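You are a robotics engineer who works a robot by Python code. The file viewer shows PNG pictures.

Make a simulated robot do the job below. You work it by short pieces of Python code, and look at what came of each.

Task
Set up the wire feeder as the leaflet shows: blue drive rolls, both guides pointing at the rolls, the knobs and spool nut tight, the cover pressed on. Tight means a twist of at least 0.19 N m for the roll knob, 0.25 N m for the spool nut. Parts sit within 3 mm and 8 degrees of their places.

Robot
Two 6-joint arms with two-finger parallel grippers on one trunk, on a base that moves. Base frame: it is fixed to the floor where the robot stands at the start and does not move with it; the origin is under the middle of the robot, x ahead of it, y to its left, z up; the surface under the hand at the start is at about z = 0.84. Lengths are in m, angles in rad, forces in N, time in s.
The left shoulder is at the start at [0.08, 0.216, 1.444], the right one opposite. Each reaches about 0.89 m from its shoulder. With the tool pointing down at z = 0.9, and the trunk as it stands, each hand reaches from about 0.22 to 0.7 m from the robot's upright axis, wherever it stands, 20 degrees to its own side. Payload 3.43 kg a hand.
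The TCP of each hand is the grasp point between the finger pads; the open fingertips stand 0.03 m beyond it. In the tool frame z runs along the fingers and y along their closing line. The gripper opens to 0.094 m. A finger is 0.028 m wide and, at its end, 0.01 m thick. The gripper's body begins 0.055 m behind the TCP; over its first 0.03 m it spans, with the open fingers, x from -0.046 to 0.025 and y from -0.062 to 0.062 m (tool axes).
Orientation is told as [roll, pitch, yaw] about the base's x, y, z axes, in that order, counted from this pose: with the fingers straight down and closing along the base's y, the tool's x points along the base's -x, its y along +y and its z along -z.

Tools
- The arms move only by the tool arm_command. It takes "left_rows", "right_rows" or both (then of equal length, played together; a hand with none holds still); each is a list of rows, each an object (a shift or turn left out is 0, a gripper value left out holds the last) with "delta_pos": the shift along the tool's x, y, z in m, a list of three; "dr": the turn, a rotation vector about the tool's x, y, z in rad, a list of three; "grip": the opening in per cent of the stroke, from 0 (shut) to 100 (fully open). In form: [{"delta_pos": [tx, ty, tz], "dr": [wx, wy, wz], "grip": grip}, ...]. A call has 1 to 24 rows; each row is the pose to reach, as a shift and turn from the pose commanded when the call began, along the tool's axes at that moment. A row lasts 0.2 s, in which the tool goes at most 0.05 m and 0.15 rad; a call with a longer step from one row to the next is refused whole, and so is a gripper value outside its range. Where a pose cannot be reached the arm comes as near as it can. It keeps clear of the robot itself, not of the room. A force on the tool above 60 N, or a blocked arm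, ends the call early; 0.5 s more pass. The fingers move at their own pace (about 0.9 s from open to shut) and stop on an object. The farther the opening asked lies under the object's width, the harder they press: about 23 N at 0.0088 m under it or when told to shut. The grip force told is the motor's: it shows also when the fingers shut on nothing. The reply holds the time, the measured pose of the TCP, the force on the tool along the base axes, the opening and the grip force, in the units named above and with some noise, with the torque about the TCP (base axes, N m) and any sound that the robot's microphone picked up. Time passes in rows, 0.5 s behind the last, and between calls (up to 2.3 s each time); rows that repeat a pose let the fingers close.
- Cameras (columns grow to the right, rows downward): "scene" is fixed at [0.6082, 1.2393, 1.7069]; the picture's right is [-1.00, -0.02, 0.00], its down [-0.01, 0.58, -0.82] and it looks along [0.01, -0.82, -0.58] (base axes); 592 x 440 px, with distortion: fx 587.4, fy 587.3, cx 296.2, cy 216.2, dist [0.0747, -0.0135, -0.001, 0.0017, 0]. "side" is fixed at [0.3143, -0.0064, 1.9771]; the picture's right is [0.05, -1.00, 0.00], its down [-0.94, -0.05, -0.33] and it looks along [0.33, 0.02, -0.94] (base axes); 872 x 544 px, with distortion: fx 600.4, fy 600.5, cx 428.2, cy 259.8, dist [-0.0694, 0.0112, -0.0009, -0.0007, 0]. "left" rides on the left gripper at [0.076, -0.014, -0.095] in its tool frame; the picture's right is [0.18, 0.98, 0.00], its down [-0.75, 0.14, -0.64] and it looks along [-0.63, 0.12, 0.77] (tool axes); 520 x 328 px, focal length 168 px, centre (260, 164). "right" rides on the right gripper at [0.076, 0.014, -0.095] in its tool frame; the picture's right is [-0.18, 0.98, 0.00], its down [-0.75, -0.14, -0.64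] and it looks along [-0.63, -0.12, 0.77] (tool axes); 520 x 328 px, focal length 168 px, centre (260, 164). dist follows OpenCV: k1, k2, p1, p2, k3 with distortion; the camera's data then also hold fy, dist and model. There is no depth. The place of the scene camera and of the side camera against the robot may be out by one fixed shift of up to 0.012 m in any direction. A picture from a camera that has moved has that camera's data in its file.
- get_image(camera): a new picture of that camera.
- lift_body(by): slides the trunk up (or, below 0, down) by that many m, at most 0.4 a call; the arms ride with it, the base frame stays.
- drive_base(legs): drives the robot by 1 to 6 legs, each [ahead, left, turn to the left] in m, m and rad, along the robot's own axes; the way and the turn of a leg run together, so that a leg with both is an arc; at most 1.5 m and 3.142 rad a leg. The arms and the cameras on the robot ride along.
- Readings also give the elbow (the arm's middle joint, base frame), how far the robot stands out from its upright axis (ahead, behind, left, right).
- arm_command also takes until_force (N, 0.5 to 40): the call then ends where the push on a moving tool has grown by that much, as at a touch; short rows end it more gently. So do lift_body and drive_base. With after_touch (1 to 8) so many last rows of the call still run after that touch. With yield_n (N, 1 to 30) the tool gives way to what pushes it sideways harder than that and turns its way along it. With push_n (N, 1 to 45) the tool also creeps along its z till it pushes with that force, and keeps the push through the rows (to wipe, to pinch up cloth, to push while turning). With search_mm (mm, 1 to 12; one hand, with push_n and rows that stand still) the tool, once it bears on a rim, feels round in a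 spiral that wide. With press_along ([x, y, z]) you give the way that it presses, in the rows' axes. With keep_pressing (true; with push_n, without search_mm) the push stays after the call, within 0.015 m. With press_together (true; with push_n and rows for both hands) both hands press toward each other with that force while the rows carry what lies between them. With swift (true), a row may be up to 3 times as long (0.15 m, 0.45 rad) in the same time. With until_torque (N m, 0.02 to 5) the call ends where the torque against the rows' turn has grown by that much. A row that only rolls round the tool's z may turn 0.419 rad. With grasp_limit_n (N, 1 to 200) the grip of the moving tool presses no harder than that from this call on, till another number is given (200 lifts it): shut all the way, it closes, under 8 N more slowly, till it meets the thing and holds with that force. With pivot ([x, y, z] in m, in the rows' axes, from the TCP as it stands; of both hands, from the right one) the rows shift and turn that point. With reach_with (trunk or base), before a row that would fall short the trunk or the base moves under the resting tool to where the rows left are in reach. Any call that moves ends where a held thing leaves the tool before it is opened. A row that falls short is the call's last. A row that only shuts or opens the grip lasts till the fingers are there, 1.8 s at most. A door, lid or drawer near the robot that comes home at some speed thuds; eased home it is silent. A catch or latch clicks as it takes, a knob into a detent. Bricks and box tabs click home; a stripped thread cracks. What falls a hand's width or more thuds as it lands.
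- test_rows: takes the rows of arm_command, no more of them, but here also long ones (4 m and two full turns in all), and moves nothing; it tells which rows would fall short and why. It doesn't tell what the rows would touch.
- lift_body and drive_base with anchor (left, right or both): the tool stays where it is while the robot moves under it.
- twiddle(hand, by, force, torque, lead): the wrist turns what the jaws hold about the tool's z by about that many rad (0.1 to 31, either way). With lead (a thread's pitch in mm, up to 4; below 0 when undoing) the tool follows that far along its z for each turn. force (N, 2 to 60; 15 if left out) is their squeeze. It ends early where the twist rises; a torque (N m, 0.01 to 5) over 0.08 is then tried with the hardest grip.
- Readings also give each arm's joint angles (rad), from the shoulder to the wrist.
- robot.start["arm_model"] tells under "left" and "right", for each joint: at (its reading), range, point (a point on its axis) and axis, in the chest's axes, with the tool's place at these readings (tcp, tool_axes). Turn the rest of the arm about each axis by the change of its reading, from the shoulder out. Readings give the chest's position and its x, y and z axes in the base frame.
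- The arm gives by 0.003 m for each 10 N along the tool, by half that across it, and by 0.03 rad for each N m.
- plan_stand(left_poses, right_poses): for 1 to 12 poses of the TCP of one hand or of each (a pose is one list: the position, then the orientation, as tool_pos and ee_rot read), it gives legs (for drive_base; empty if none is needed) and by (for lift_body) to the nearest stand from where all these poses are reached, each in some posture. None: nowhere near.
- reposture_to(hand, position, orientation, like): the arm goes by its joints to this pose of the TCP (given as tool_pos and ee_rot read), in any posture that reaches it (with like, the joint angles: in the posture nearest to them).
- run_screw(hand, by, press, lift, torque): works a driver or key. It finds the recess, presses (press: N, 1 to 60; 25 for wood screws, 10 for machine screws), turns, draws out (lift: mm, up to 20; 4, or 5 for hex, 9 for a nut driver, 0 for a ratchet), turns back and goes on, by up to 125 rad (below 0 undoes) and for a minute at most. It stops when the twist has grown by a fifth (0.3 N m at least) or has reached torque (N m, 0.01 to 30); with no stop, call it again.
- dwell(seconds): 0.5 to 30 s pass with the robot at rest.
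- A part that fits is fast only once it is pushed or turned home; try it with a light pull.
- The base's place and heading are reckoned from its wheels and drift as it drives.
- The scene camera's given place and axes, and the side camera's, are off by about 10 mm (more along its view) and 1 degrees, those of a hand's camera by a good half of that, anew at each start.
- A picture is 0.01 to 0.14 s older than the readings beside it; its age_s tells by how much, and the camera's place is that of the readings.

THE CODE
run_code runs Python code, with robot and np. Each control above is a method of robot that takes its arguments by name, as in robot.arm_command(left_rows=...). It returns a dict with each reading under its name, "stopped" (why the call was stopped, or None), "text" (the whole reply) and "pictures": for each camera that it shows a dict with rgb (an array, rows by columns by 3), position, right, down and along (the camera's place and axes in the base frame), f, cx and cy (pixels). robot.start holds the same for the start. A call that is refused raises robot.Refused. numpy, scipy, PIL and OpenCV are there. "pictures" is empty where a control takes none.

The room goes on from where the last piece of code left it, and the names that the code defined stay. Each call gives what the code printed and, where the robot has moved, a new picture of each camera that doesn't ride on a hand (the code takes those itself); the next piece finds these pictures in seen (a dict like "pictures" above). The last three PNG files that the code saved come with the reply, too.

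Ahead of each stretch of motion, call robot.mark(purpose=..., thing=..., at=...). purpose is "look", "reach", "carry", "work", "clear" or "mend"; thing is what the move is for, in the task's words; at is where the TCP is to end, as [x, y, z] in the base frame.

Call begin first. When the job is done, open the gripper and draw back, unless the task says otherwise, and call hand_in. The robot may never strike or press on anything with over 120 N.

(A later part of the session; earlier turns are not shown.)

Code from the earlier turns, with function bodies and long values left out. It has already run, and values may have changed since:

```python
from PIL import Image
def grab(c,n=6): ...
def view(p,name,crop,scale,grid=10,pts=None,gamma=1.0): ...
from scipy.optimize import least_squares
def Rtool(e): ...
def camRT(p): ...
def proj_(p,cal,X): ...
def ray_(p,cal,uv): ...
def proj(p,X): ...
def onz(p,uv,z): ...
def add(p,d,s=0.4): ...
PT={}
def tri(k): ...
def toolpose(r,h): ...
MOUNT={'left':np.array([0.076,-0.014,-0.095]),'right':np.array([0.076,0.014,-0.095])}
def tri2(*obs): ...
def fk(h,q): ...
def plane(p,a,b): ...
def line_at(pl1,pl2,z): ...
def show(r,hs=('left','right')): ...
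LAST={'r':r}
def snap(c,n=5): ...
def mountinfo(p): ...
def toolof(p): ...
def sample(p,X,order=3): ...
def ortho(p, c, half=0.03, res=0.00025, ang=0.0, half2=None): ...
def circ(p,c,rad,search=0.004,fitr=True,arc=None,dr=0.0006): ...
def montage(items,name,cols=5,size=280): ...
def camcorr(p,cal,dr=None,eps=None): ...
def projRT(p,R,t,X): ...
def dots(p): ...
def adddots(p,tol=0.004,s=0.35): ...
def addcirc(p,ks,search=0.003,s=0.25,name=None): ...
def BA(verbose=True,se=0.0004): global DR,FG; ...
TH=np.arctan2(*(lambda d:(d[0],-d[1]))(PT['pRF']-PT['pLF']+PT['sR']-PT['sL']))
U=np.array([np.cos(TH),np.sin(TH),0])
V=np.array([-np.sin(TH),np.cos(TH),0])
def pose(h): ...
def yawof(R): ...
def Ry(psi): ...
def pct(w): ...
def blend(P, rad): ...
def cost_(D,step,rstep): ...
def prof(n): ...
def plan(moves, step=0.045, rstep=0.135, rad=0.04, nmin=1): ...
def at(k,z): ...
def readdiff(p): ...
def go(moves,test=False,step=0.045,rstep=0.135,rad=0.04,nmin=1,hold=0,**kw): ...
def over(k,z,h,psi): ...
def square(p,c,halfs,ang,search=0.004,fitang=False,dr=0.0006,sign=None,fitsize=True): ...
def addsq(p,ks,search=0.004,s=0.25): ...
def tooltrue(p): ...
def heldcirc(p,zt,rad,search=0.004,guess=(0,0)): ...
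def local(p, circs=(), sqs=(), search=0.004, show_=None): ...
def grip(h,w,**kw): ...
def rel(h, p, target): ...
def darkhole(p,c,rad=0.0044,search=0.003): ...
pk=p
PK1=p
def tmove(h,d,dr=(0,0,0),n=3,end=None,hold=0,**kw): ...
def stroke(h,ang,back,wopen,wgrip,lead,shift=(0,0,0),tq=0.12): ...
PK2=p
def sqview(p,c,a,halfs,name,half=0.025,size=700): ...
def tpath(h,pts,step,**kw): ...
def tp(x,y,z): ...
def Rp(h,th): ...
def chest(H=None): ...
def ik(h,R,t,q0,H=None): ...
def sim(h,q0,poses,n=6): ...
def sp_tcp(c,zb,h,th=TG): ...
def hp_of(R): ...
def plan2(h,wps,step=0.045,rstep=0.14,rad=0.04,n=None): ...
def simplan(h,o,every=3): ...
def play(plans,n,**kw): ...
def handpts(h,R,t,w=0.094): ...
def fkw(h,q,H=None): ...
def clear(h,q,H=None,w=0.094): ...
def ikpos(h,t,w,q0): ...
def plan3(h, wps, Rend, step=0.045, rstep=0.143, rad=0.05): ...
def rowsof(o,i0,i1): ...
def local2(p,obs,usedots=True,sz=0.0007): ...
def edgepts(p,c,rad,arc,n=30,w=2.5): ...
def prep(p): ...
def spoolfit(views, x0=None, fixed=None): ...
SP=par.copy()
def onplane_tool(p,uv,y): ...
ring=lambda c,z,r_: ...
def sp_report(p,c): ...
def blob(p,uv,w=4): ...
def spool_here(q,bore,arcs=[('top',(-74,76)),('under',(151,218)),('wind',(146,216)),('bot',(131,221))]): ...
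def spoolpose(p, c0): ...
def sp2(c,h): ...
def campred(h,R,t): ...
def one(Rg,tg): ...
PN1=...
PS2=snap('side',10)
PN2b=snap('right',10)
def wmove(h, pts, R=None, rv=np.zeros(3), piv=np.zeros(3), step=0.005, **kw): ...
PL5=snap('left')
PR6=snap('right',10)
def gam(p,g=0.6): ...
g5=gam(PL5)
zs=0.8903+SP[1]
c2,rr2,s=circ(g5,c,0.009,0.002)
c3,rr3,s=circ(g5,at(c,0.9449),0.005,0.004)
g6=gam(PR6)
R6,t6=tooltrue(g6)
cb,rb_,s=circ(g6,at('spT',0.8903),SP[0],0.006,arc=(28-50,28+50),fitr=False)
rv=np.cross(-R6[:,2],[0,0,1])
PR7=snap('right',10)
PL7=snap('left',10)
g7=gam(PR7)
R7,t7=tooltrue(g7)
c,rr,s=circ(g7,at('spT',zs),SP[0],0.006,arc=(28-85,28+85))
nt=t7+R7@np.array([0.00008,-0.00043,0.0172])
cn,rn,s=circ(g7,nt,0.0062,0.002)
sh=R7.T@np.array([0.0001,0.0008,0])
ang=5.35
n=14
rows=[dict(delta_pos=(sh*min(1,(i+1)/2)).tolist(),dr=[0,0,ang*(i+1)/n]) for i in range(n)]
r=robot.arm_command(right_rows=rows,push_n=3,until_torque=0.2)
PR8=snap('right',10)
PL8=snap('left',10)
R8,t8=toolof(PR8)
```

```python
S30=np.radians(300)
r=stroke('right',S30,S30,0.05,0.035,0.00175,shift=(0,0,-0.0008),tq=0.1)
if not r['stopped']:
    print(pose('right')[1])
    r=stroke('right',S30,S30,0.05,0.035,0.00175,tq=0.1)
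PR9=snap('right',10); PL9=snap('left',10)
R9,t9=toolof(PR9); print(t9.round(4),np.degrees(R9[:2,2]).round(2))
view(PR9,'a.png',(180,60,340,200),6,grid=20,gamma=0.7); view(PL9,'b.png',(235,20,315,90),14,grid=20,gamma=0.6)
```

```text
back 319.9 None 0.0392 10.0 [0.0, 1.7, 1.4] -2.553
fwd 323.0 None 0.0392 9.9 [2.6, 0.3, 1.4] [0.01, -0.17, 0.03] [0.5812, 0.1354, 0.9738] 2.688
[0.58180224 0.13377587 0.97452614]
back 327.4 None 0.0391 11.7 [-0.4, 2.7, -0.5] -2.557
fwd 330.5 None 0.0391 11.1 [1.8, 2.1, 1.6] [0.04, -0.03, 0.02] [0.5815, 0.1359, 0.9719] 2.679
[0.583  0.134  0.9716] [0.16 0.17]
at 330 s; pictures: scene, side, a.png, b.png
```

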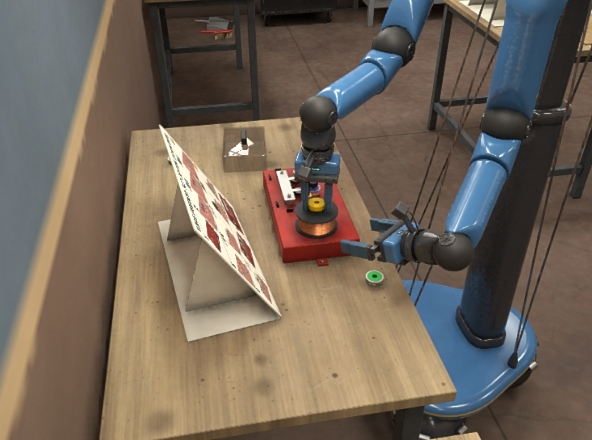

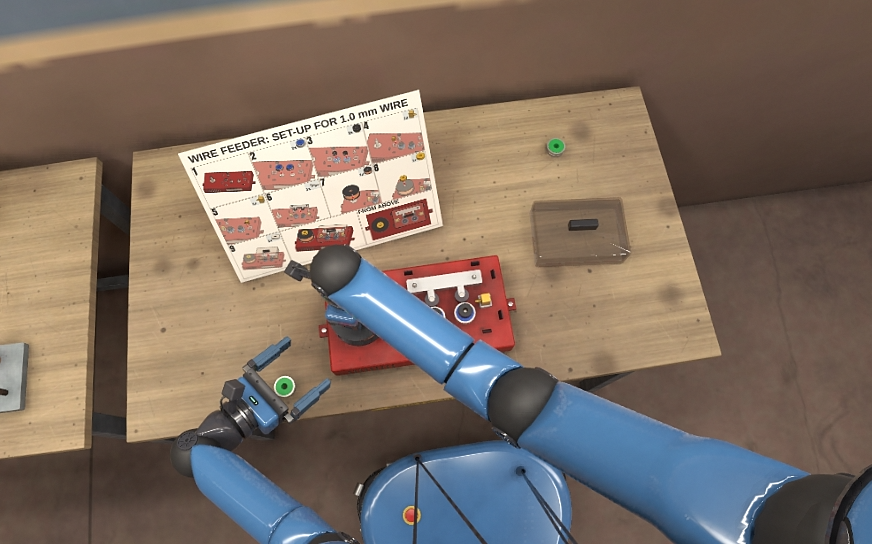

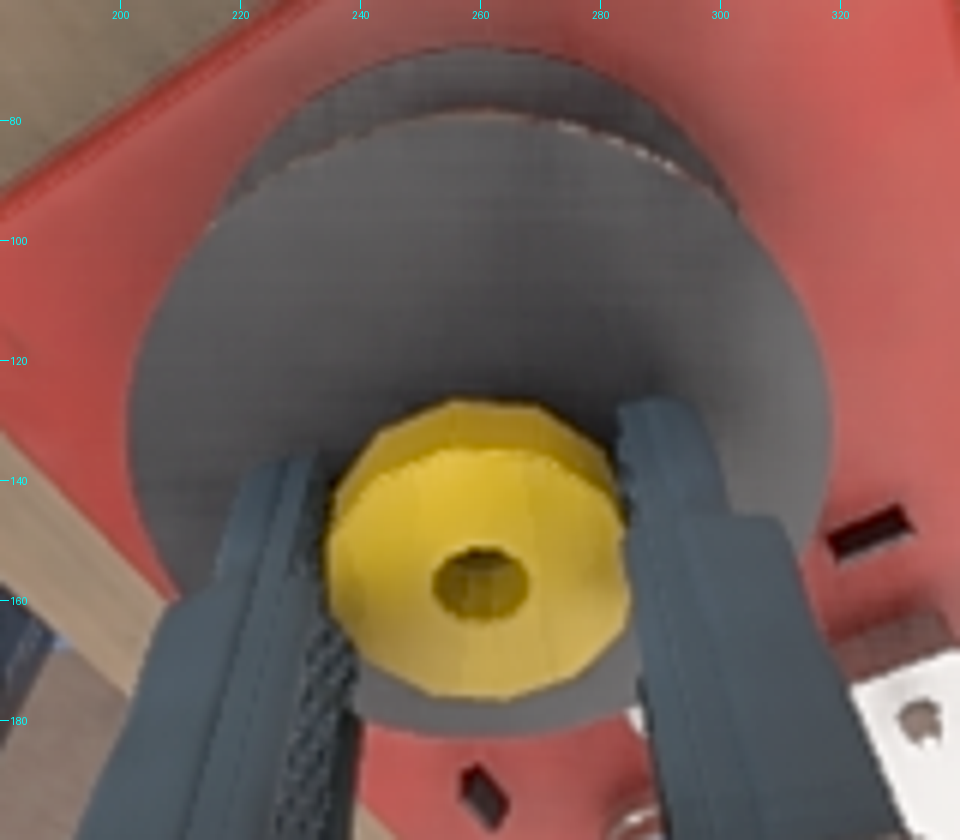

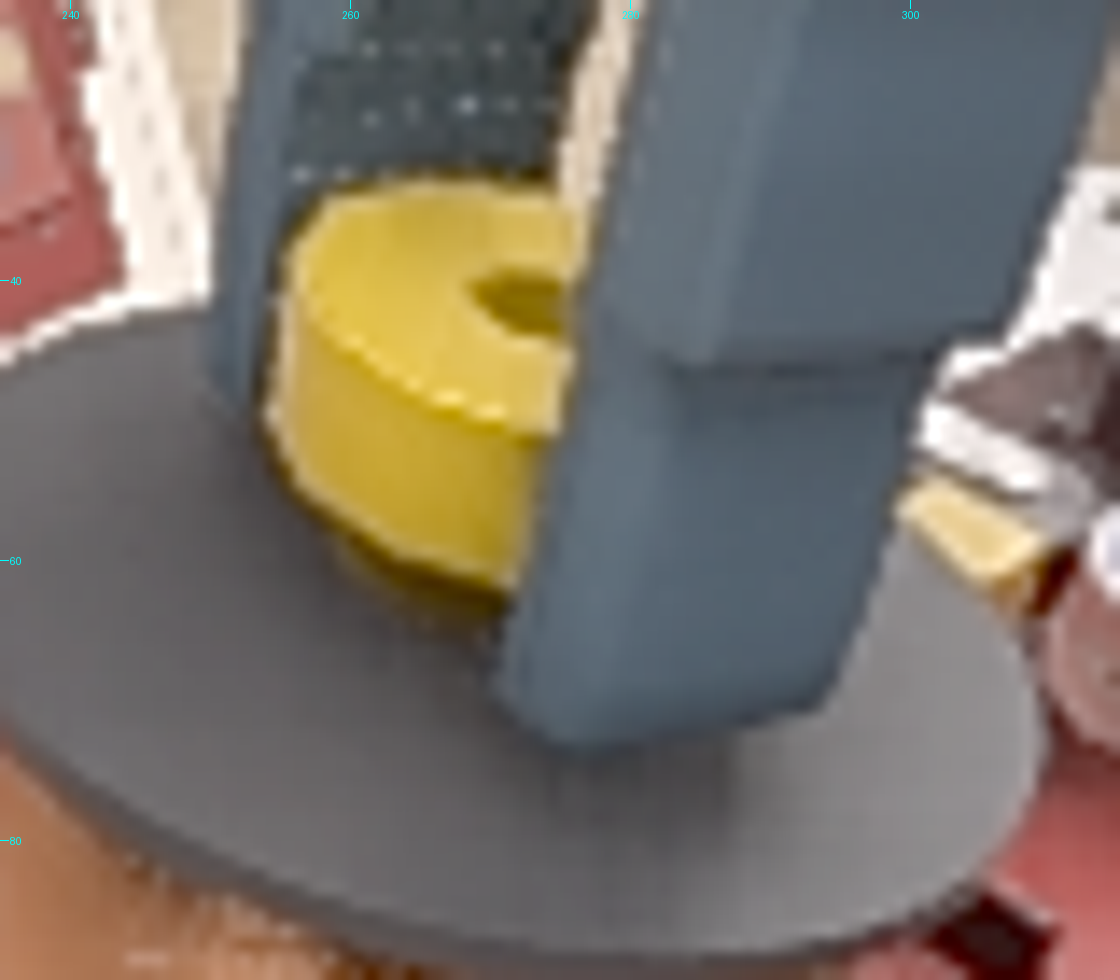

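```python
def nutgap(p,show_=None):
    g=gam(p); R,t=toolof(g); yw=np.degrees(yawof(R))-180
    # spool's rim and its height from the radius
    c,rr,s=circ(g,at('spT',zs),SP[0],0.006,arc=(yw-88,yw+88))
    cam=t+R@MOUNT['right']
    nt=t+R@np.array([0.00008,-0.00043,0.0172]); cn,rn,s=circ(g,nt,0.0062,0.003); co,ro,s=circ(g,cn,0.0197,0.002)
    ax=c[:2]+[0.0005,0.0006]; d=cn-cam; k=((ax-cam[:2])@d[:2])/(d[:2]@d[:2]); X=cam+k*d
    d=co-cam; k2=((ax-cam[:2])@d[:2])/(d[:2]@d[:2]); X2=cam+k2*d
    print('rim',c.round(4),round(rr,5),'nut top z by axis',X[2].round(4),X2[2].round(4),'by size',(cam[2]+(co[2]-cam[2])*0.0197/ro).round(4),'tcp',t.round(4),'lateral',((X[:2]-ax)*1000).round(1))
for p in(PR7,PR8,PR9): nutgap(p)
print('seated top would be',zs+0.019)
```

```text
rim [0.5811 0.1347 0.9349] 0.04963 nut top z by axis 0.9623 0.9624 by size 0.96 tcp [0.5805 0.1342 0.9767] lateral [ 0.1 -0.3]
rim [0.582  0.1349 0.9349] 0.04958 nut top z by axis 0.9614 0.9613 by size 0.9601 tcp [0.5822 0.134  0.9756] lateral [-0.1  0. ]
rim [0.5827 0.1346 0.9349] 0.04917 nut top z by axis 0.9595 0.9594 by size 0.957 tcp [0.583  0.134  0.9716] lateral [ 0.1 -0. ]
seated top would be 0.9538676164309751
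at 330 s; pictures: none, as the robot has not moved
```

```python
for i in range(2):
    r=stroke('right',S30,S30,0.05,0.036,0.0012,shift=pose('right')[0].T@np.array([0.0003,0.0003,0])*(i==0),tq=0.1)
    PR9=snap('right',10); nutgap(PR9)
    if r['stopped']: break
PL9=snap('left',10)
view(PR9,'a.png',(180,60,340,200),6,grid=20,gamma=0.7); view(PL9,'b.png',(235,20,315,90),14,grid=20,gamma=0.6)
```

```text
back 334.6 None 0.0396 7.7 [-0.3, 0.4, 1.2] -2.557
fwd 337.8 None 0.0395 9.4 [2.8, -0.4, -0.2] [0.02, -0.02, -0.03] [0.5815, 0.1365, 0.97] 2.684
rim [0.5831 0.1331 0.9349] 0.0498 nut top z by axis 0.9584 0.9583 by size 0.9571 tcp [0.5836 0.1335 0.9718] lateral [ 0.2 -0.1]
back 342.3 None 0.0394 8.9 [0.3, 3.0, -0.4] -2.552
fwd 345.2 stopped in row 12 (right hand): the torque grew by the amount asked; the commanded pose is now the measured one 0.0383 6.7 [2.7, -0.2, -0.2] [-0.06, 0.0, -0.04] [0.5821, 0.1349, 0.9697] 1.728
rim [0.5816 0.1349 0.9349] 0.04946 nut top z by axis 0.9558 0.9559 by size 0.9544 tcp [0.5825 0.1348 0.9692] lateral [-0.3 -0.2]
at 345 s; pictures: scene, side, a.png, b.png
```

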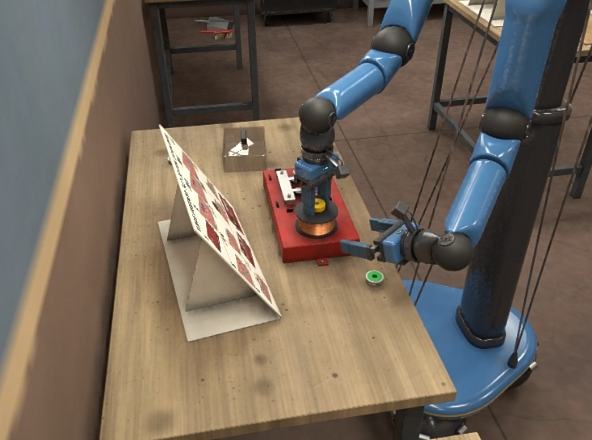

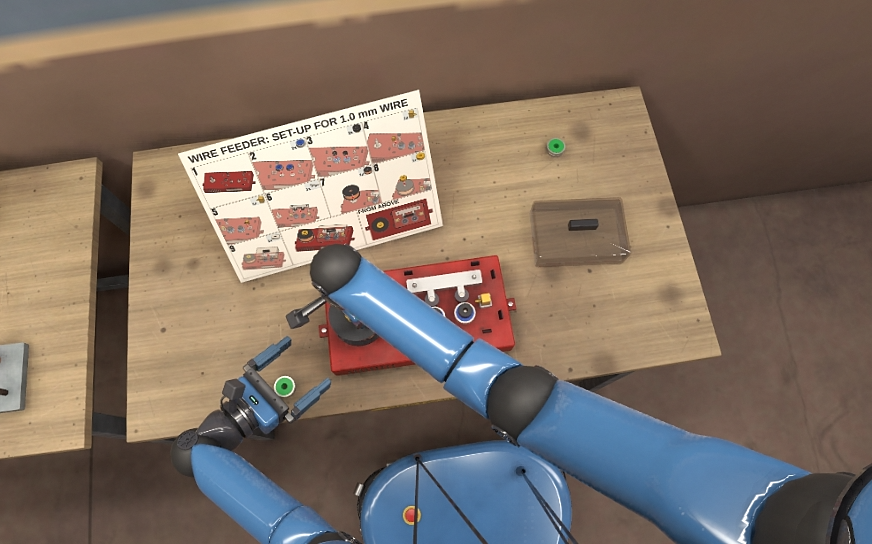

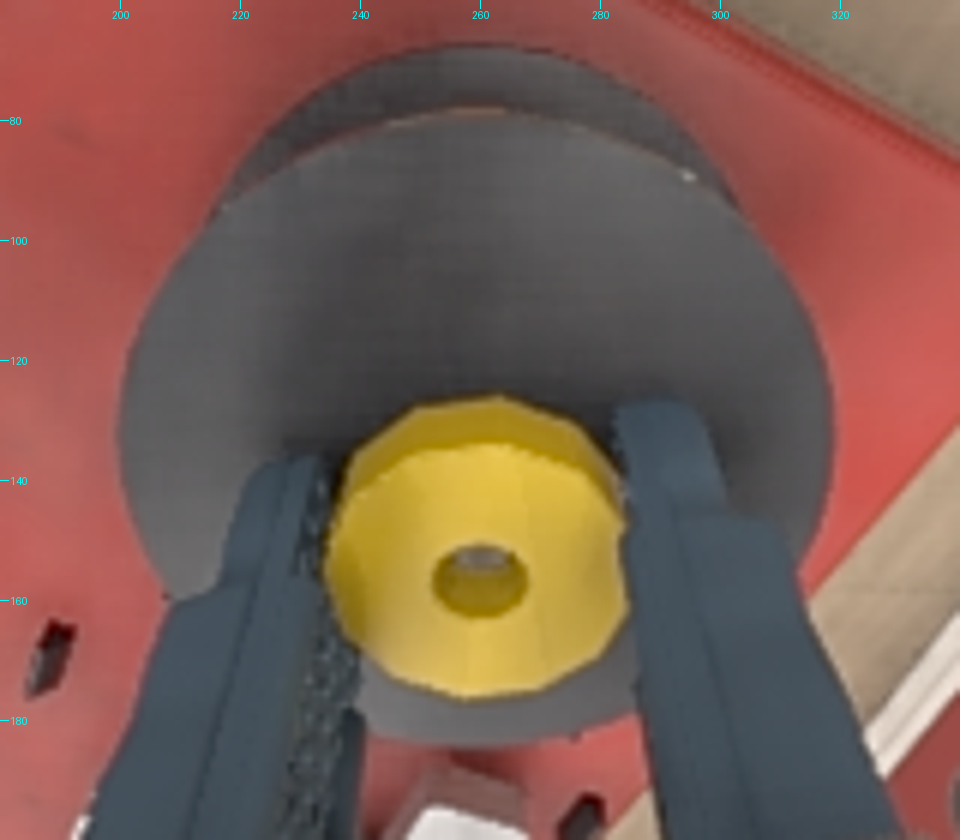

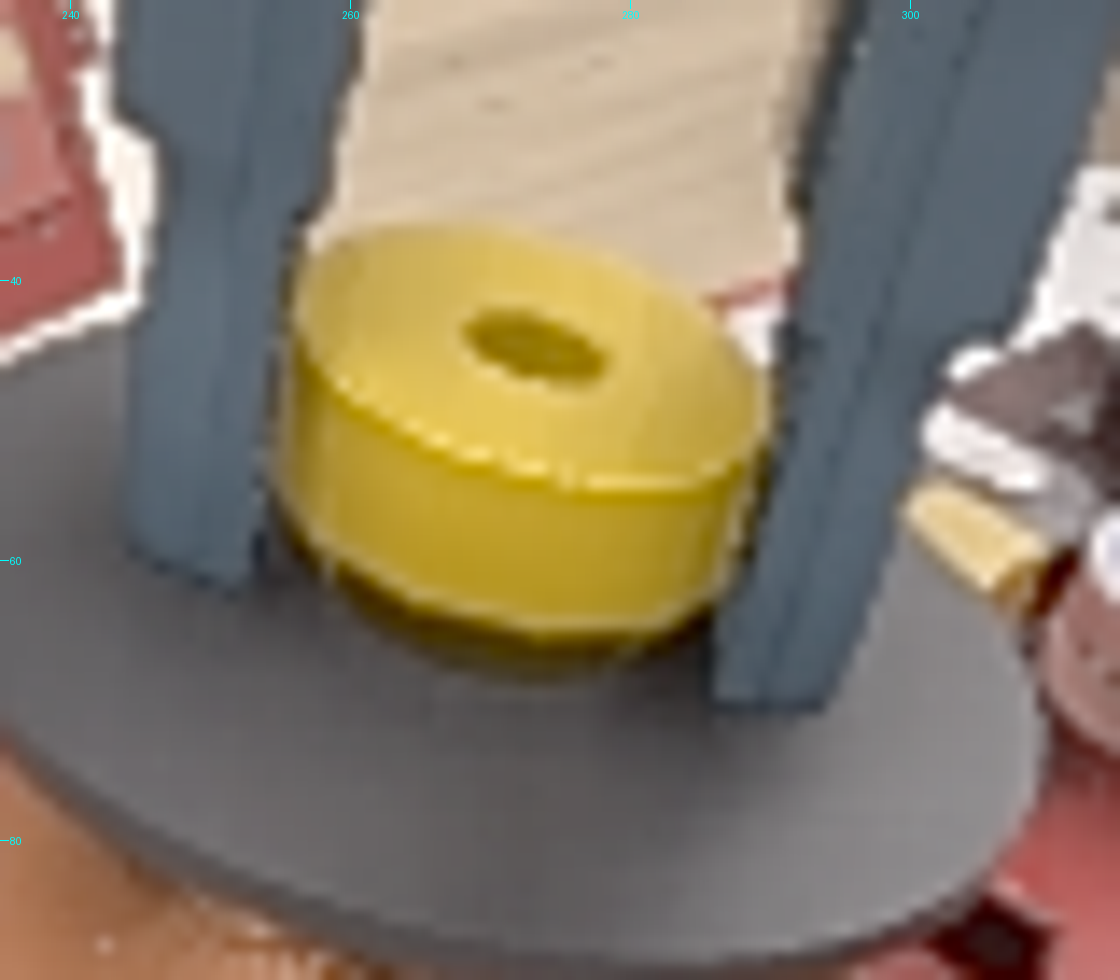

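```python
r=grip('right',0.0)
rows=[dict(delta_pos=[0,0,0],dr=[0,0,0.03*(i+1)]) for i in range(24)]
r=robot.arm_command(right_rows=rows,until_torque=0.36); LAST['r']=r; show(r,('right',))
PR10=snap('right',10); nutgap(PR10)
view(PR10,'a.png',(180,60,340,200),6,grid=20,gamma=0.7)
```

```text
time: 345.9 | right_tool_pos: [0.5821, 0.135, 0.9697] | right_ee_rot: [0.0, 0.002, -0.76] | right_contact_force: [2.2, -1.4, 1.3] | right_mean force: [2.83, -0.52, 1.01] | right_ft_torque: [-0.02, -0.03, 0.02] | right_width: 0.0379 | right_finger_force: 21.6 | right_joint angles: [-0.771, 0.583, 0.0, 0.962, 0.002, -1.543, 1.723] | right joints allow a turn about the tool's z of: [1.222, -4.712] | trunk travel left (down, up): [-0.834, 0.006] | robot x, y, heading: [0.1488, -0.1187, 0.195] | chest position: [0.1511, -0.1165, 1.5022]
time: 349.3 | right_tool_pos: [0.5818, 0.1356, 0.9685] | right_ee_rot: [0.006, 0.001, -1.008] | right_contact_force: [-0.5, -1.5, 1.0] | right_ft_torque: [0.26, -0.29, -0.06] | right_width: 0.0379 | right_finger_force: 21.8 | right_joint angles: [-0.773, 0.581, 0.0, 0.963, -0.002, -1.541, 1.97] | right joints allow a turn about the tool's z of: [1.047, -4.887] | trunk travel left (down, up): [-0.834, 0.006] | robot x, y, heading: [0.1487, -0.1187, 0.195] | chest position: [0.15, -0.1171, 1.5017] | stopped in row 9 (right hand): the torque grew by the amount asked; the commanded pose is now the measured one
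rim [0.582  0.1341 0.9349] 0.0494 nut top z by axis 0.956 0.956 by size 0.954 tcp [0.5826 0.134  0.969 ] lateral [-0.2 -0.1]
at 349 s; pictures: scene, side, a.png
```

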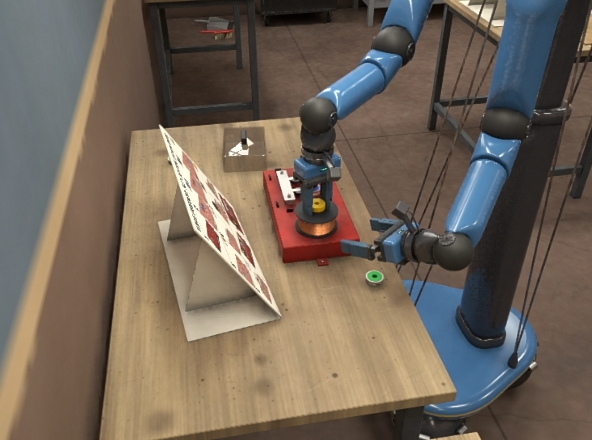

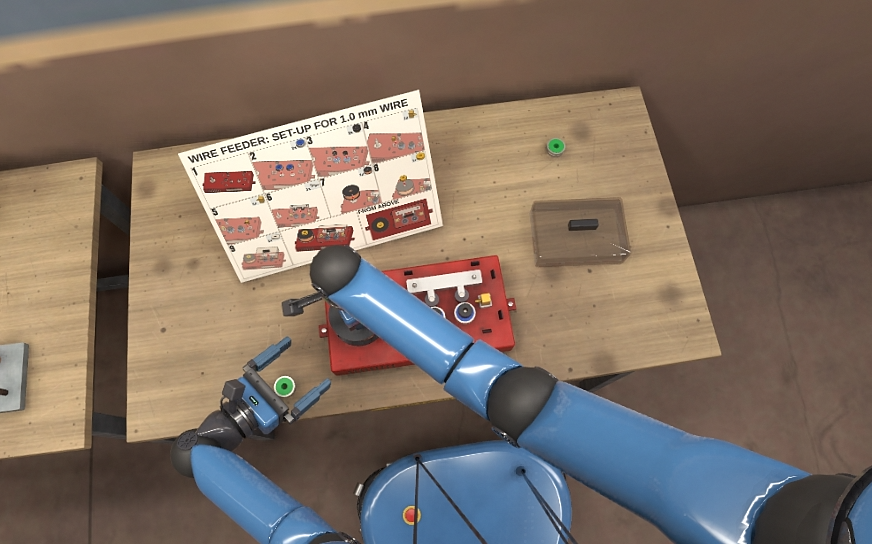

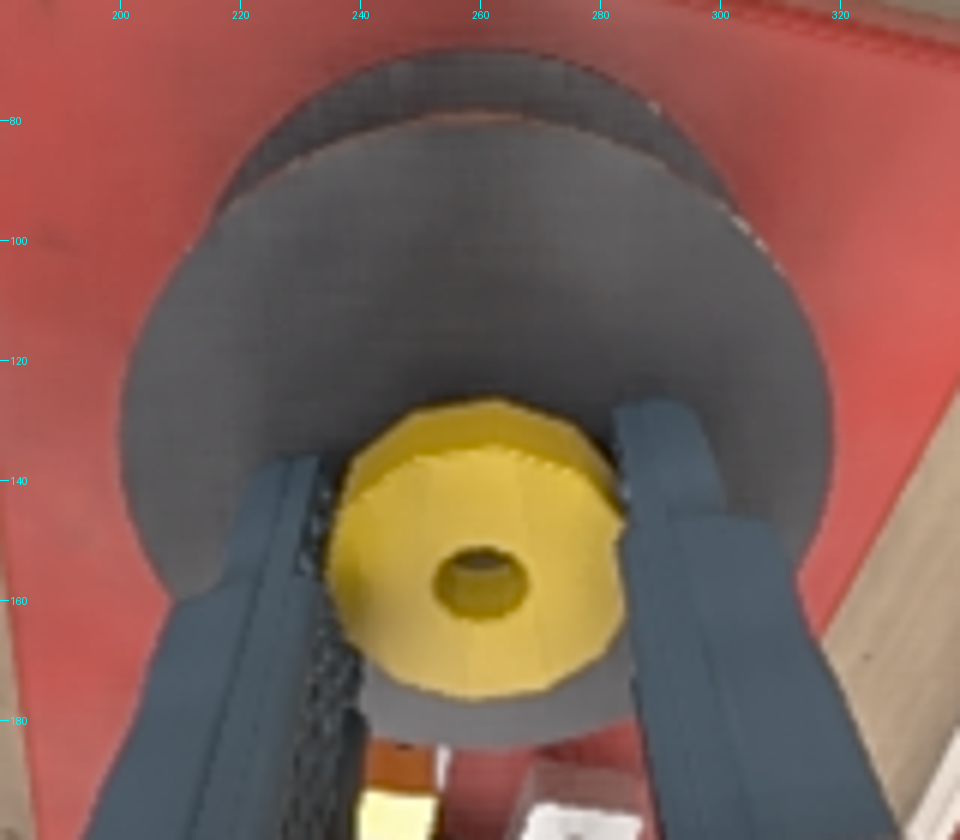

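```python
PS10=snap('side',12); PC10=snap('scene',12)
view(PS10,'a.png',(520,185,645,280),10,grid=10)
view(PN1,'b.png',(320,0,520,170),7,grid=10)
view(PC10,'c.png',(210,115,280,180),16,grid=10)
print(PN1.get('eps'),toolof(PN1)[1])
```

```text
None [ 0.80048549 -0.10154458  0.98370311]
at 349 s; pictures: a.png, b.png, c.png
```

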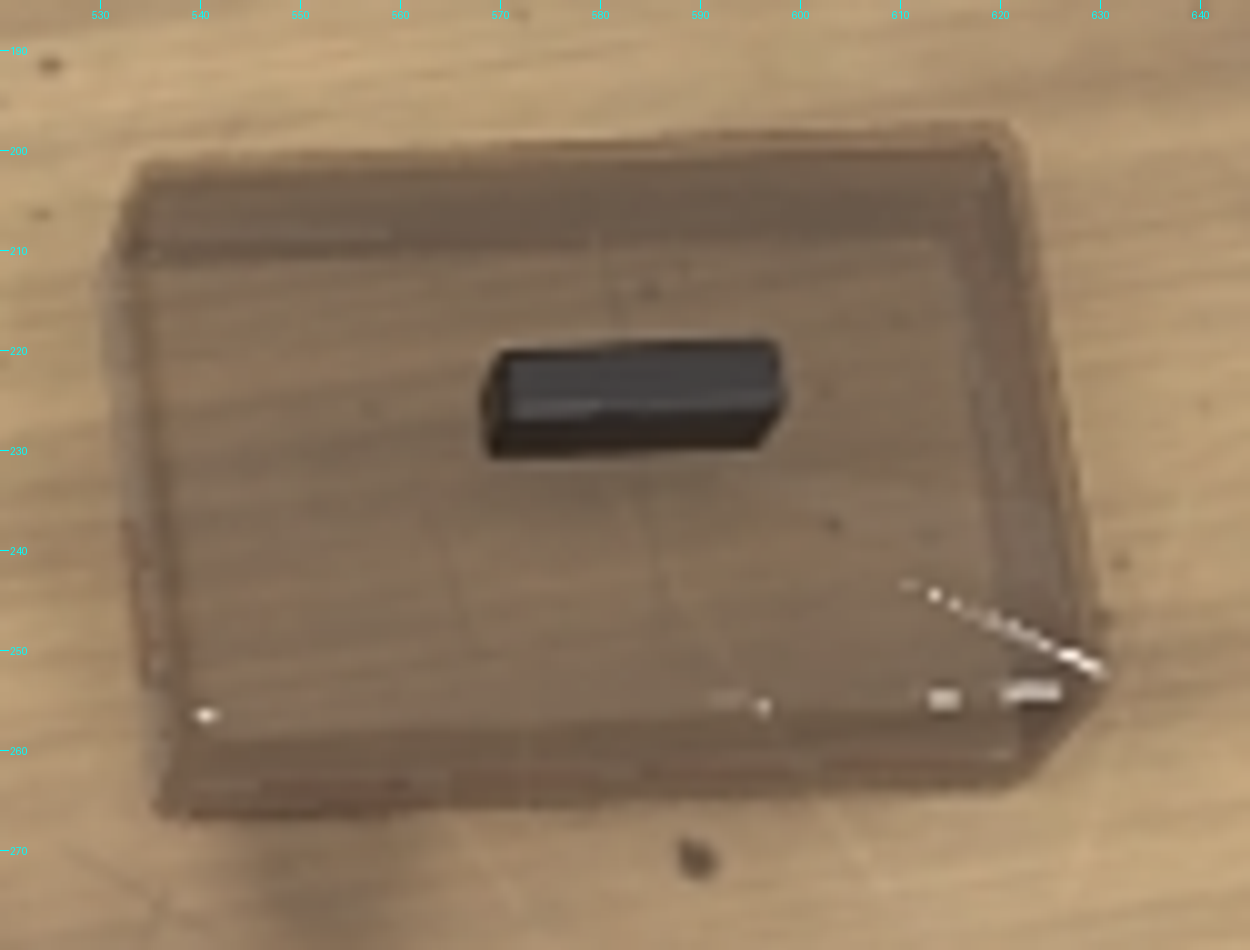

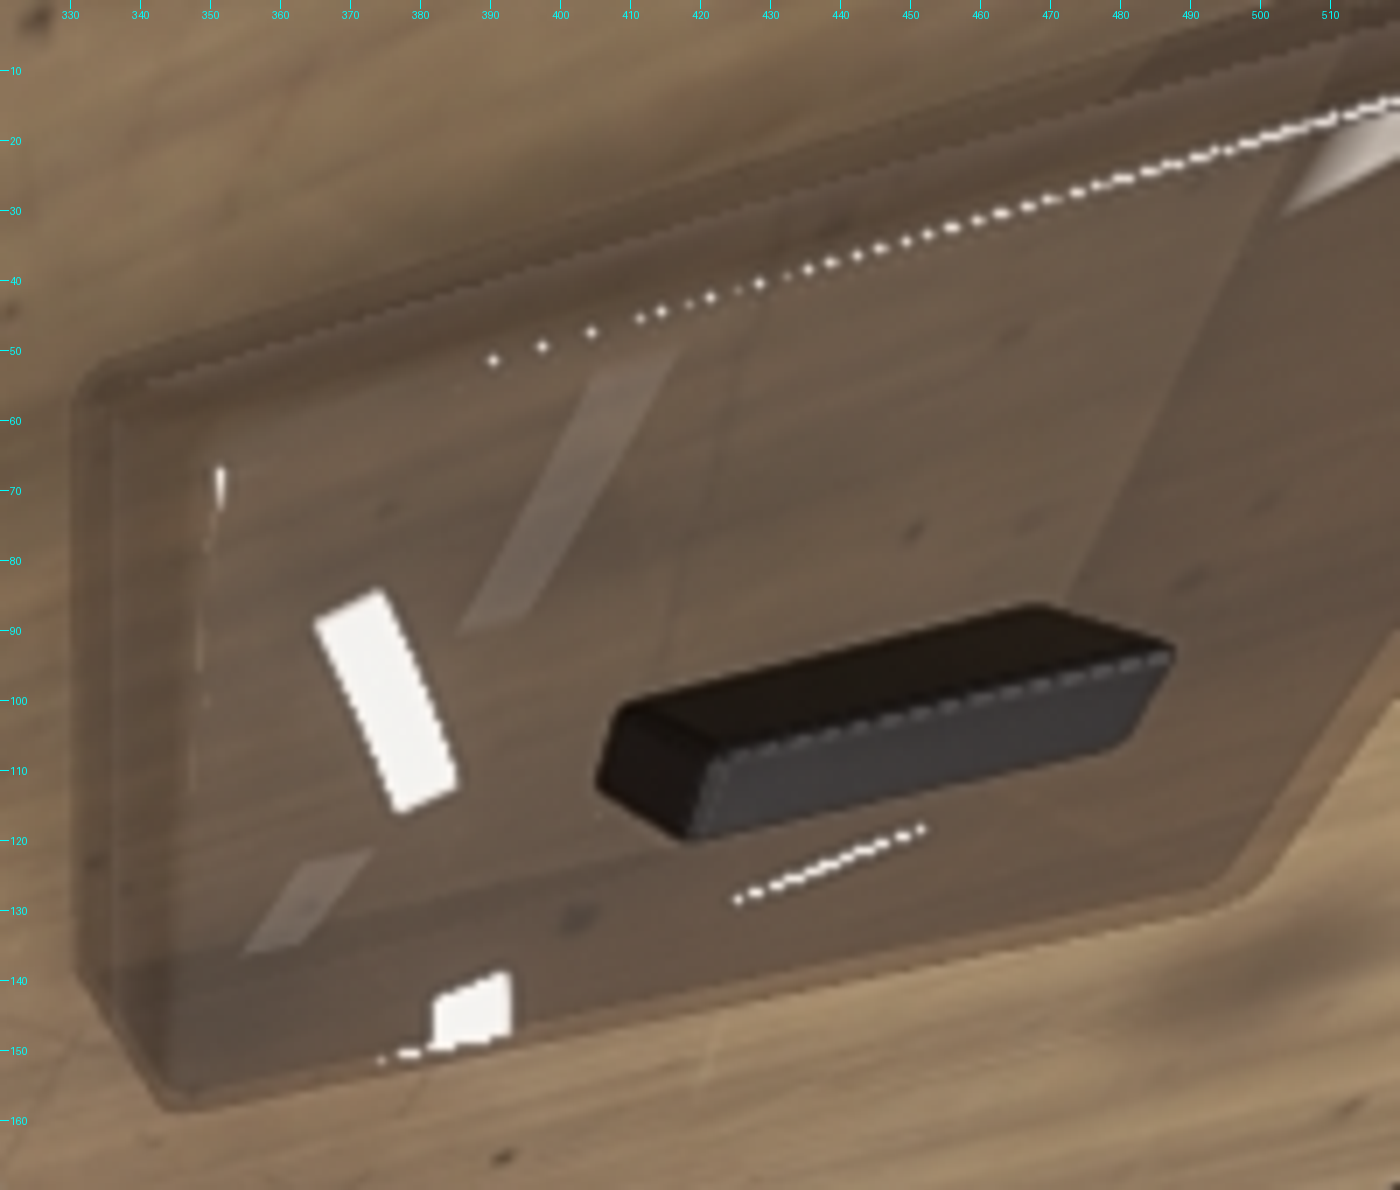

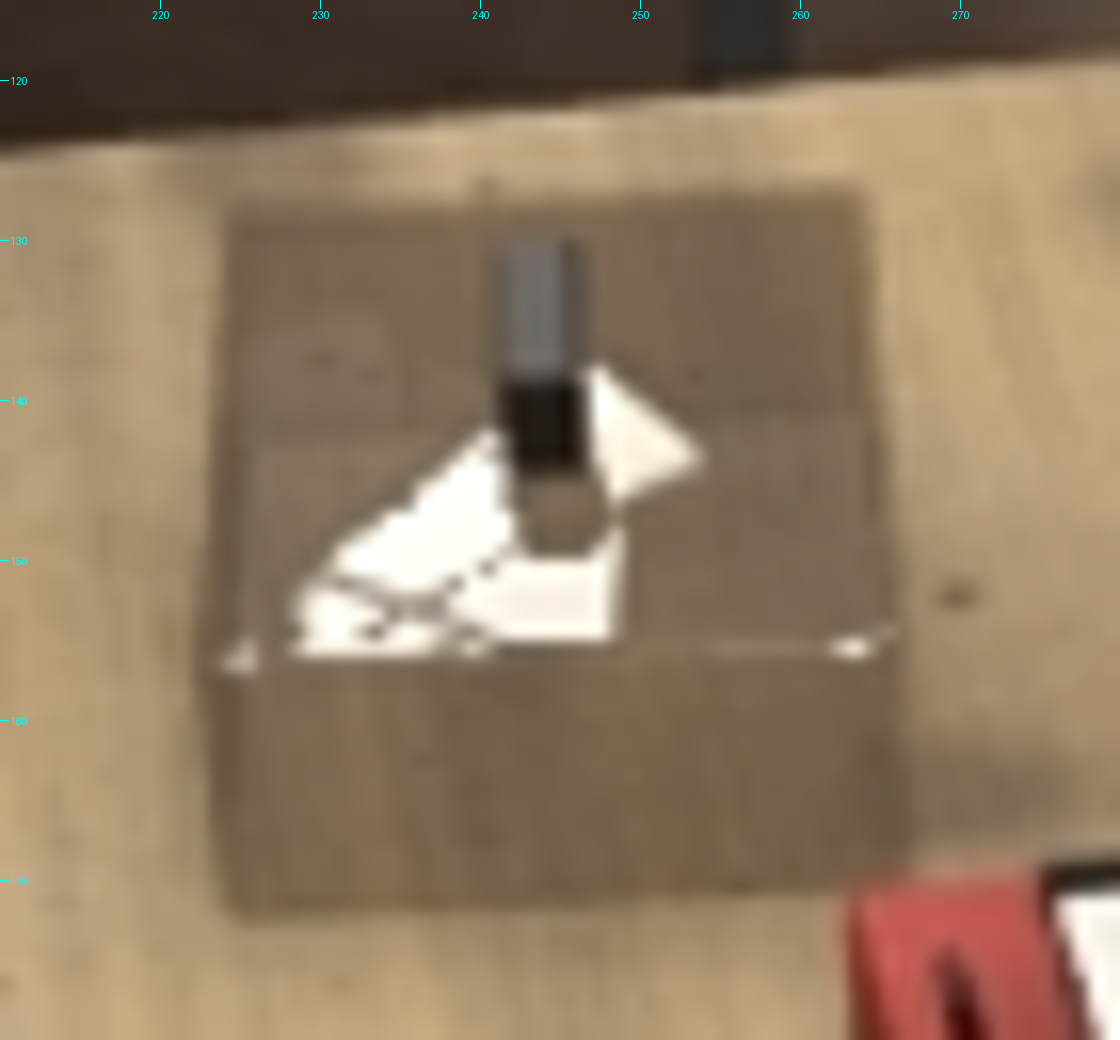

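```python
def cpt(x,kind,su,sv,top):
    # x: cx,cy,z0,a,W,L,H,hw,hl,HH
    u=np.array([np.cos(x[3]),np.sin(x[3]),0]); v=np.array([-np.sin(x[3]),np.cos(x[3]),0])
    if kind=='b': return x[:3]+su*x[4]*u+sv*x[5]*v+[0,0,x[6]*top]
    return x[:3]+su*x[7]*u+sv*x[8]*v+[0,0,x[9] if top else x[6]]
OB=[(PS10,[('b',1,1,1,534,200.7),('b',1,-1,1,621.5,196.5),('b',-1,-1,1,631,253.5),('b',-1,-1,0,622,264),('b',-1,1,0,535,267),('b',1,1,0,530,210.5),('h',1,1,1,569.8,219.8),('h',1,-1,1,597.7,218.8),('h',-1,-1,1,599,225.8),('h',-1,-1,0,596,229.8),('h',-1,1,0,568.6,231),('h',1,1,0,567.8,224)]),
(PN1,[('b',1,1,0,330,53.5),('b',-1,1,0,330.7,139),('b',-1,1,1,343.5,159.5),('b',-1,-1,1,497.5,128.5),('h',1,1,0,408,100.7),('h',-1,1,0,404.8,112.3),('h',-1,1,1,417.8,120.6),('h',-1,-1,1,479.5,107),('h',1,-1,1,488.3,92.6),('h',1,-1,0,468.3,85.6)]),
(PC10,[('b',1,-1,1,224.3,127.6),('b',-1,-1,1,263.8,126.5),('b',1,1,0,223.7,172.5),('b',1,1,1,222.3,156),('b',-1,1,1,266.3,154.8)])]
def f(y):
    x=np.r_[y[:2],0.8379,y[2:9]]; out=[]
    for j,(p,L) in enumerate(OB):
        X=np.array([cpt(x,*l[:4]) for l in L])+y[9+3*j:12+3*j]
        out.append(((proj(p,X)-np.array([l[4:] for l in L]))/0.4).ravel())
    return np.r_[np.concatenate(out),y[9:]/np.array([.0007]*3+[.002,.002,.001]+[.0007]*3)]
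s=least_squares(f,np.r_[0.78,-0.28,0.05,0.057,0.087,0.05,0.006,0.025,0.07,np.zeros(9)],loss='soft_l1',x_scale=0.001)
CV=np.r_[s.x[:2],0.8379,s.x[2:9]]; print(CV.round(4),np.degrees(CV[3]),(s.x[9:]*1000).round(1),np.std(s.fun)); print((s.fun*0.4).round(1))
def cedges(x,n=14):
    out=[]
    for k in'bh':
        for top in(0,1):
            C=[cpt(x,k,a,b,top) for a,b in((1,1),(1,-1),(-1,-1),(-1,1),(1,1))]
            for a,b in zip(C[:-1],C[1:]): out.append(np.linspace(a,b,n if k=='b' else n//2))
    return np.concatenate(out)
view(PS10,'a.png',(520,185,645,280),10,grid=10,pts=proj(PS10,cedges(CV)+s.x[9:12]))
view(PN1,'b.png',(320,0,520,170),7,grid=10,pts=proj(PN1,cedges(CV)+s.x[12:15]))
```

```text
[ 0.7836 -0.283   0.8379  0.0821  0.0603  0.0883  0.0538  0.0071  0.0267  0.0745] 4.701158150692883 [-0.  -0.   0.1 -0.8 -2.5 -0.3  0.1  0.2 -0.4] 1.1196199765481967
[-0.1 -0.3  0.2  0.9 -0.2  0.7  0.6 -0.7  0.5 -0.3 -0.1  1.   0.3  0.  -0.2  0.1 -0.6 -0.2 -0.3 -0.   0.  -0.3  0.   0.   0.9 -0.2  0.1  0.1  0.2  0.4  0.9  0.8 -0.3 -0.8 -0.7  0.  -0.2  0.   0.2
  0.   0.  -0.3 -1.6  0.2 -0.2 -0.3  0.1 -0.8  0.3  0.3  0.2  0.2 -0.6 -0.3 -0.  -0.   0.1 -0.2 -0.5 -0.1  0.1  0.1 -0.2]
at 349 s; pictures: a.png, b.png
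```

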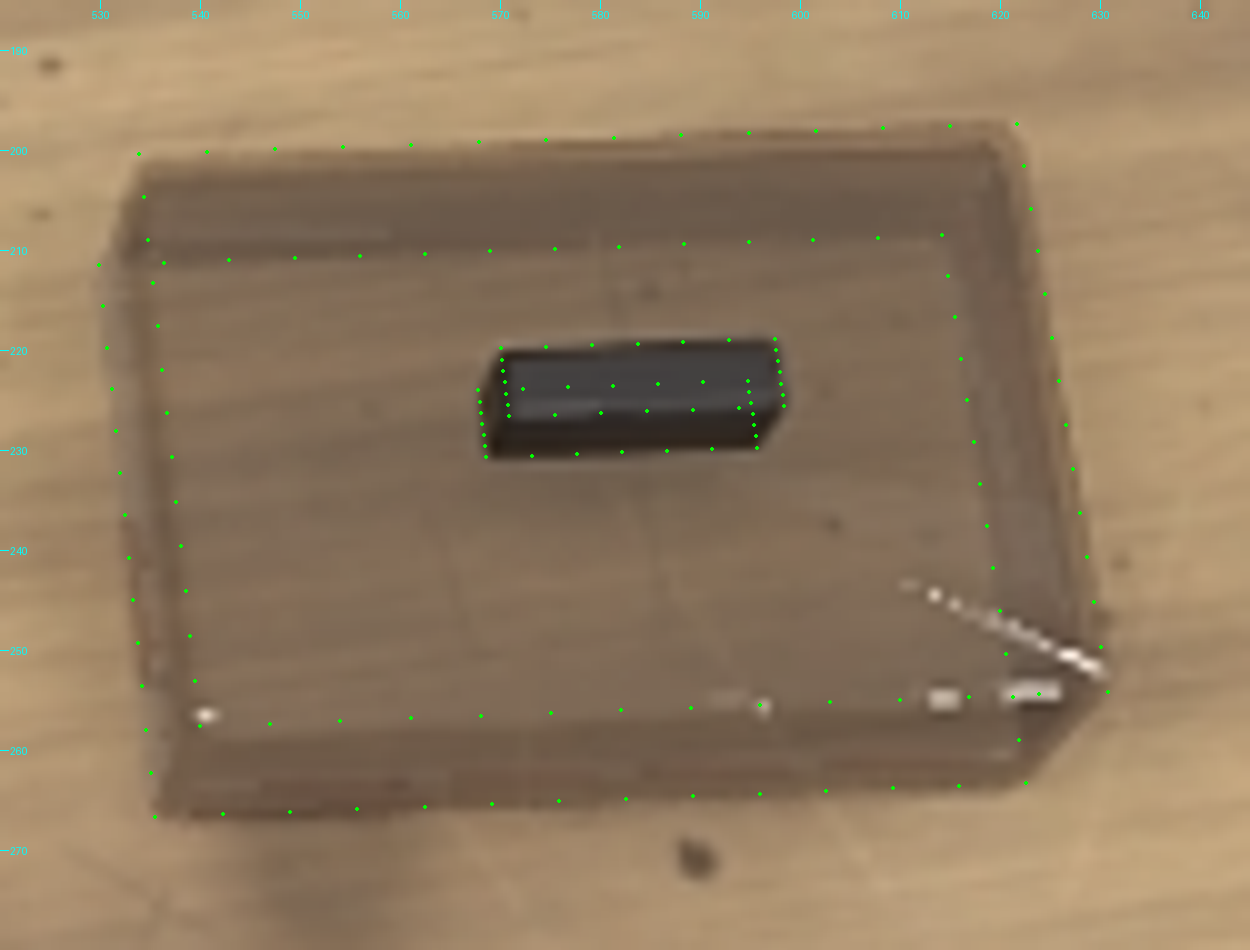

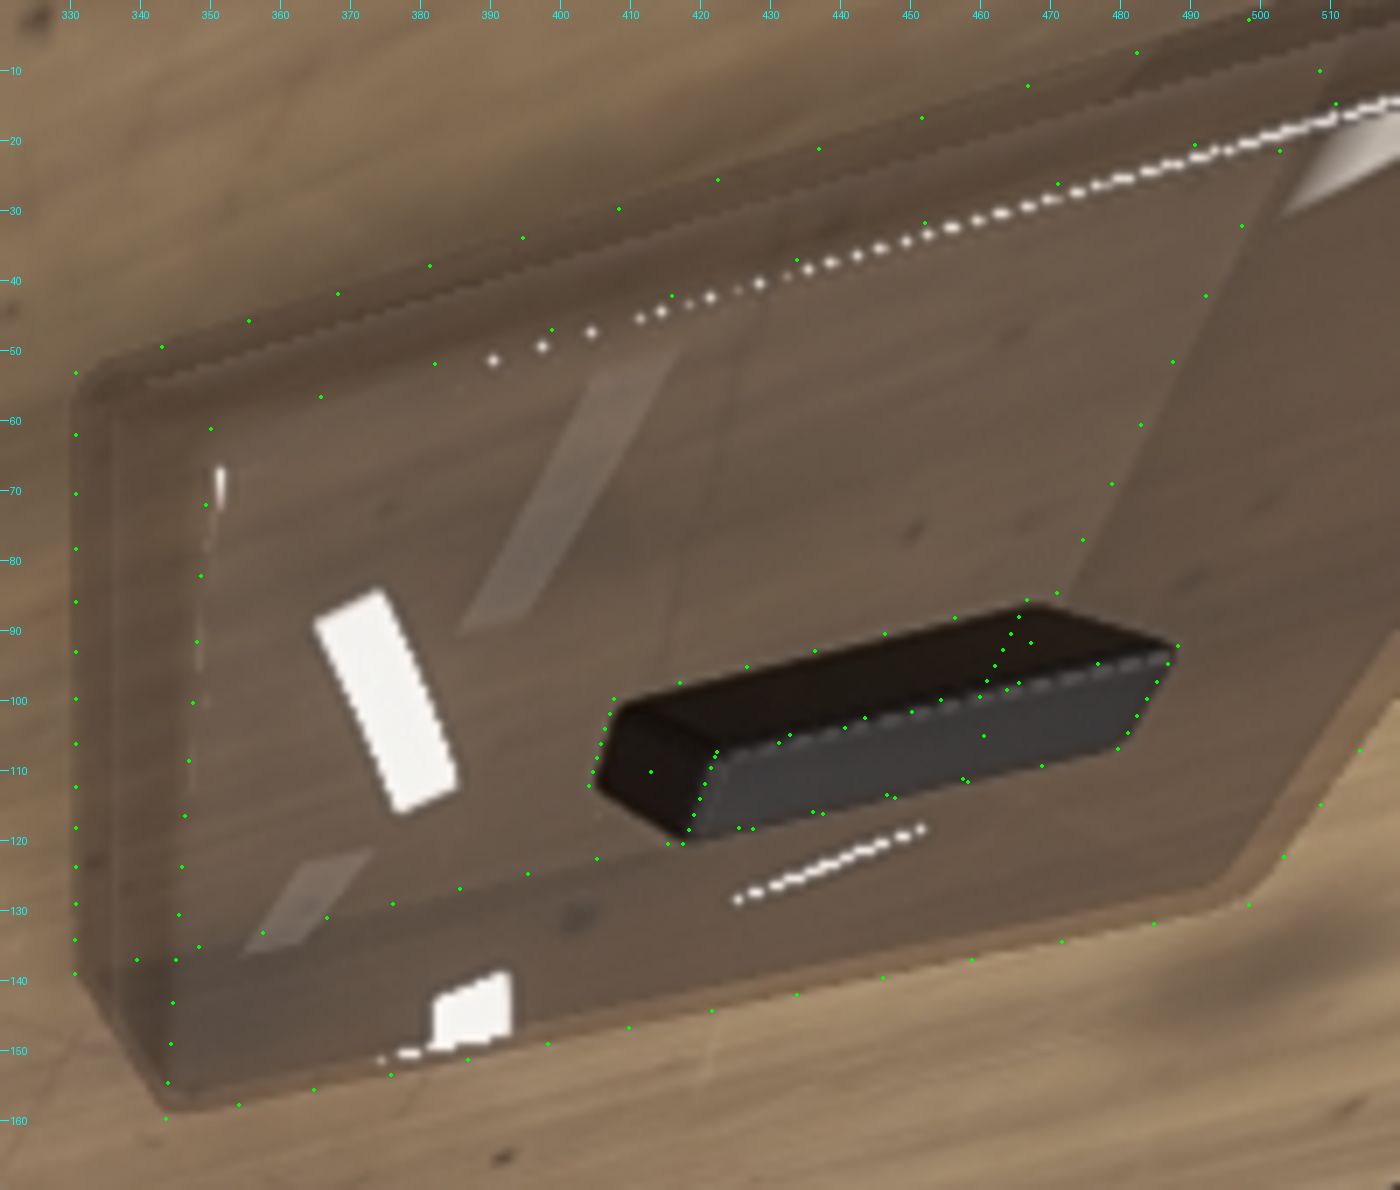

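```python
mid=(PT['sL']+PT['sR'])/2; mid[2]=0.888; print(mid,U,V)
ims=[]
for p in (PS2,PN2b,g6,pk,PK1,PK2):
    print(p['cam'],p.get('eps'),(toolof(p)[1].round(3) if p['cam'] in('left','right') else ''))
    o=ortho(p,mid,0.085,0.00033,TH,0.11); ims.append(np.clip(o,0,255).astype(np.uint8))
Image.fromarray(np.vstack([np.hstack(ims[0:2]),np.hstack(ims[2:4]),np.hstack(ims[4:6])])).save('a.png'); print(ims[0].shape)
```

```text
[ 0.61237883 -0.02704239  0.888     ] [0.98200137 0.1888738  0.        ] [-0.1888738   0.98200137  0.        ]
side None 
right [-0.00173669  0.0024771  -0.00012218] [ 0.665 -0.127  0.984]
right [ 0.00053882  0.00172273 -0.00032256] [0.583 0.135 0.987]
left [0.00292169 0.00004771 0.00050601] [ 0.585 -0.003  0.947]
left [-0.00012637  0.00030272  0.00034428] [ 0.586 -0.004  0.943]
left [0.00064235 0.00125853 0.00006753] [ 0.596 -0.059  0.943]
(516, 666, 3)
at 349 s; pictures: a.png
```

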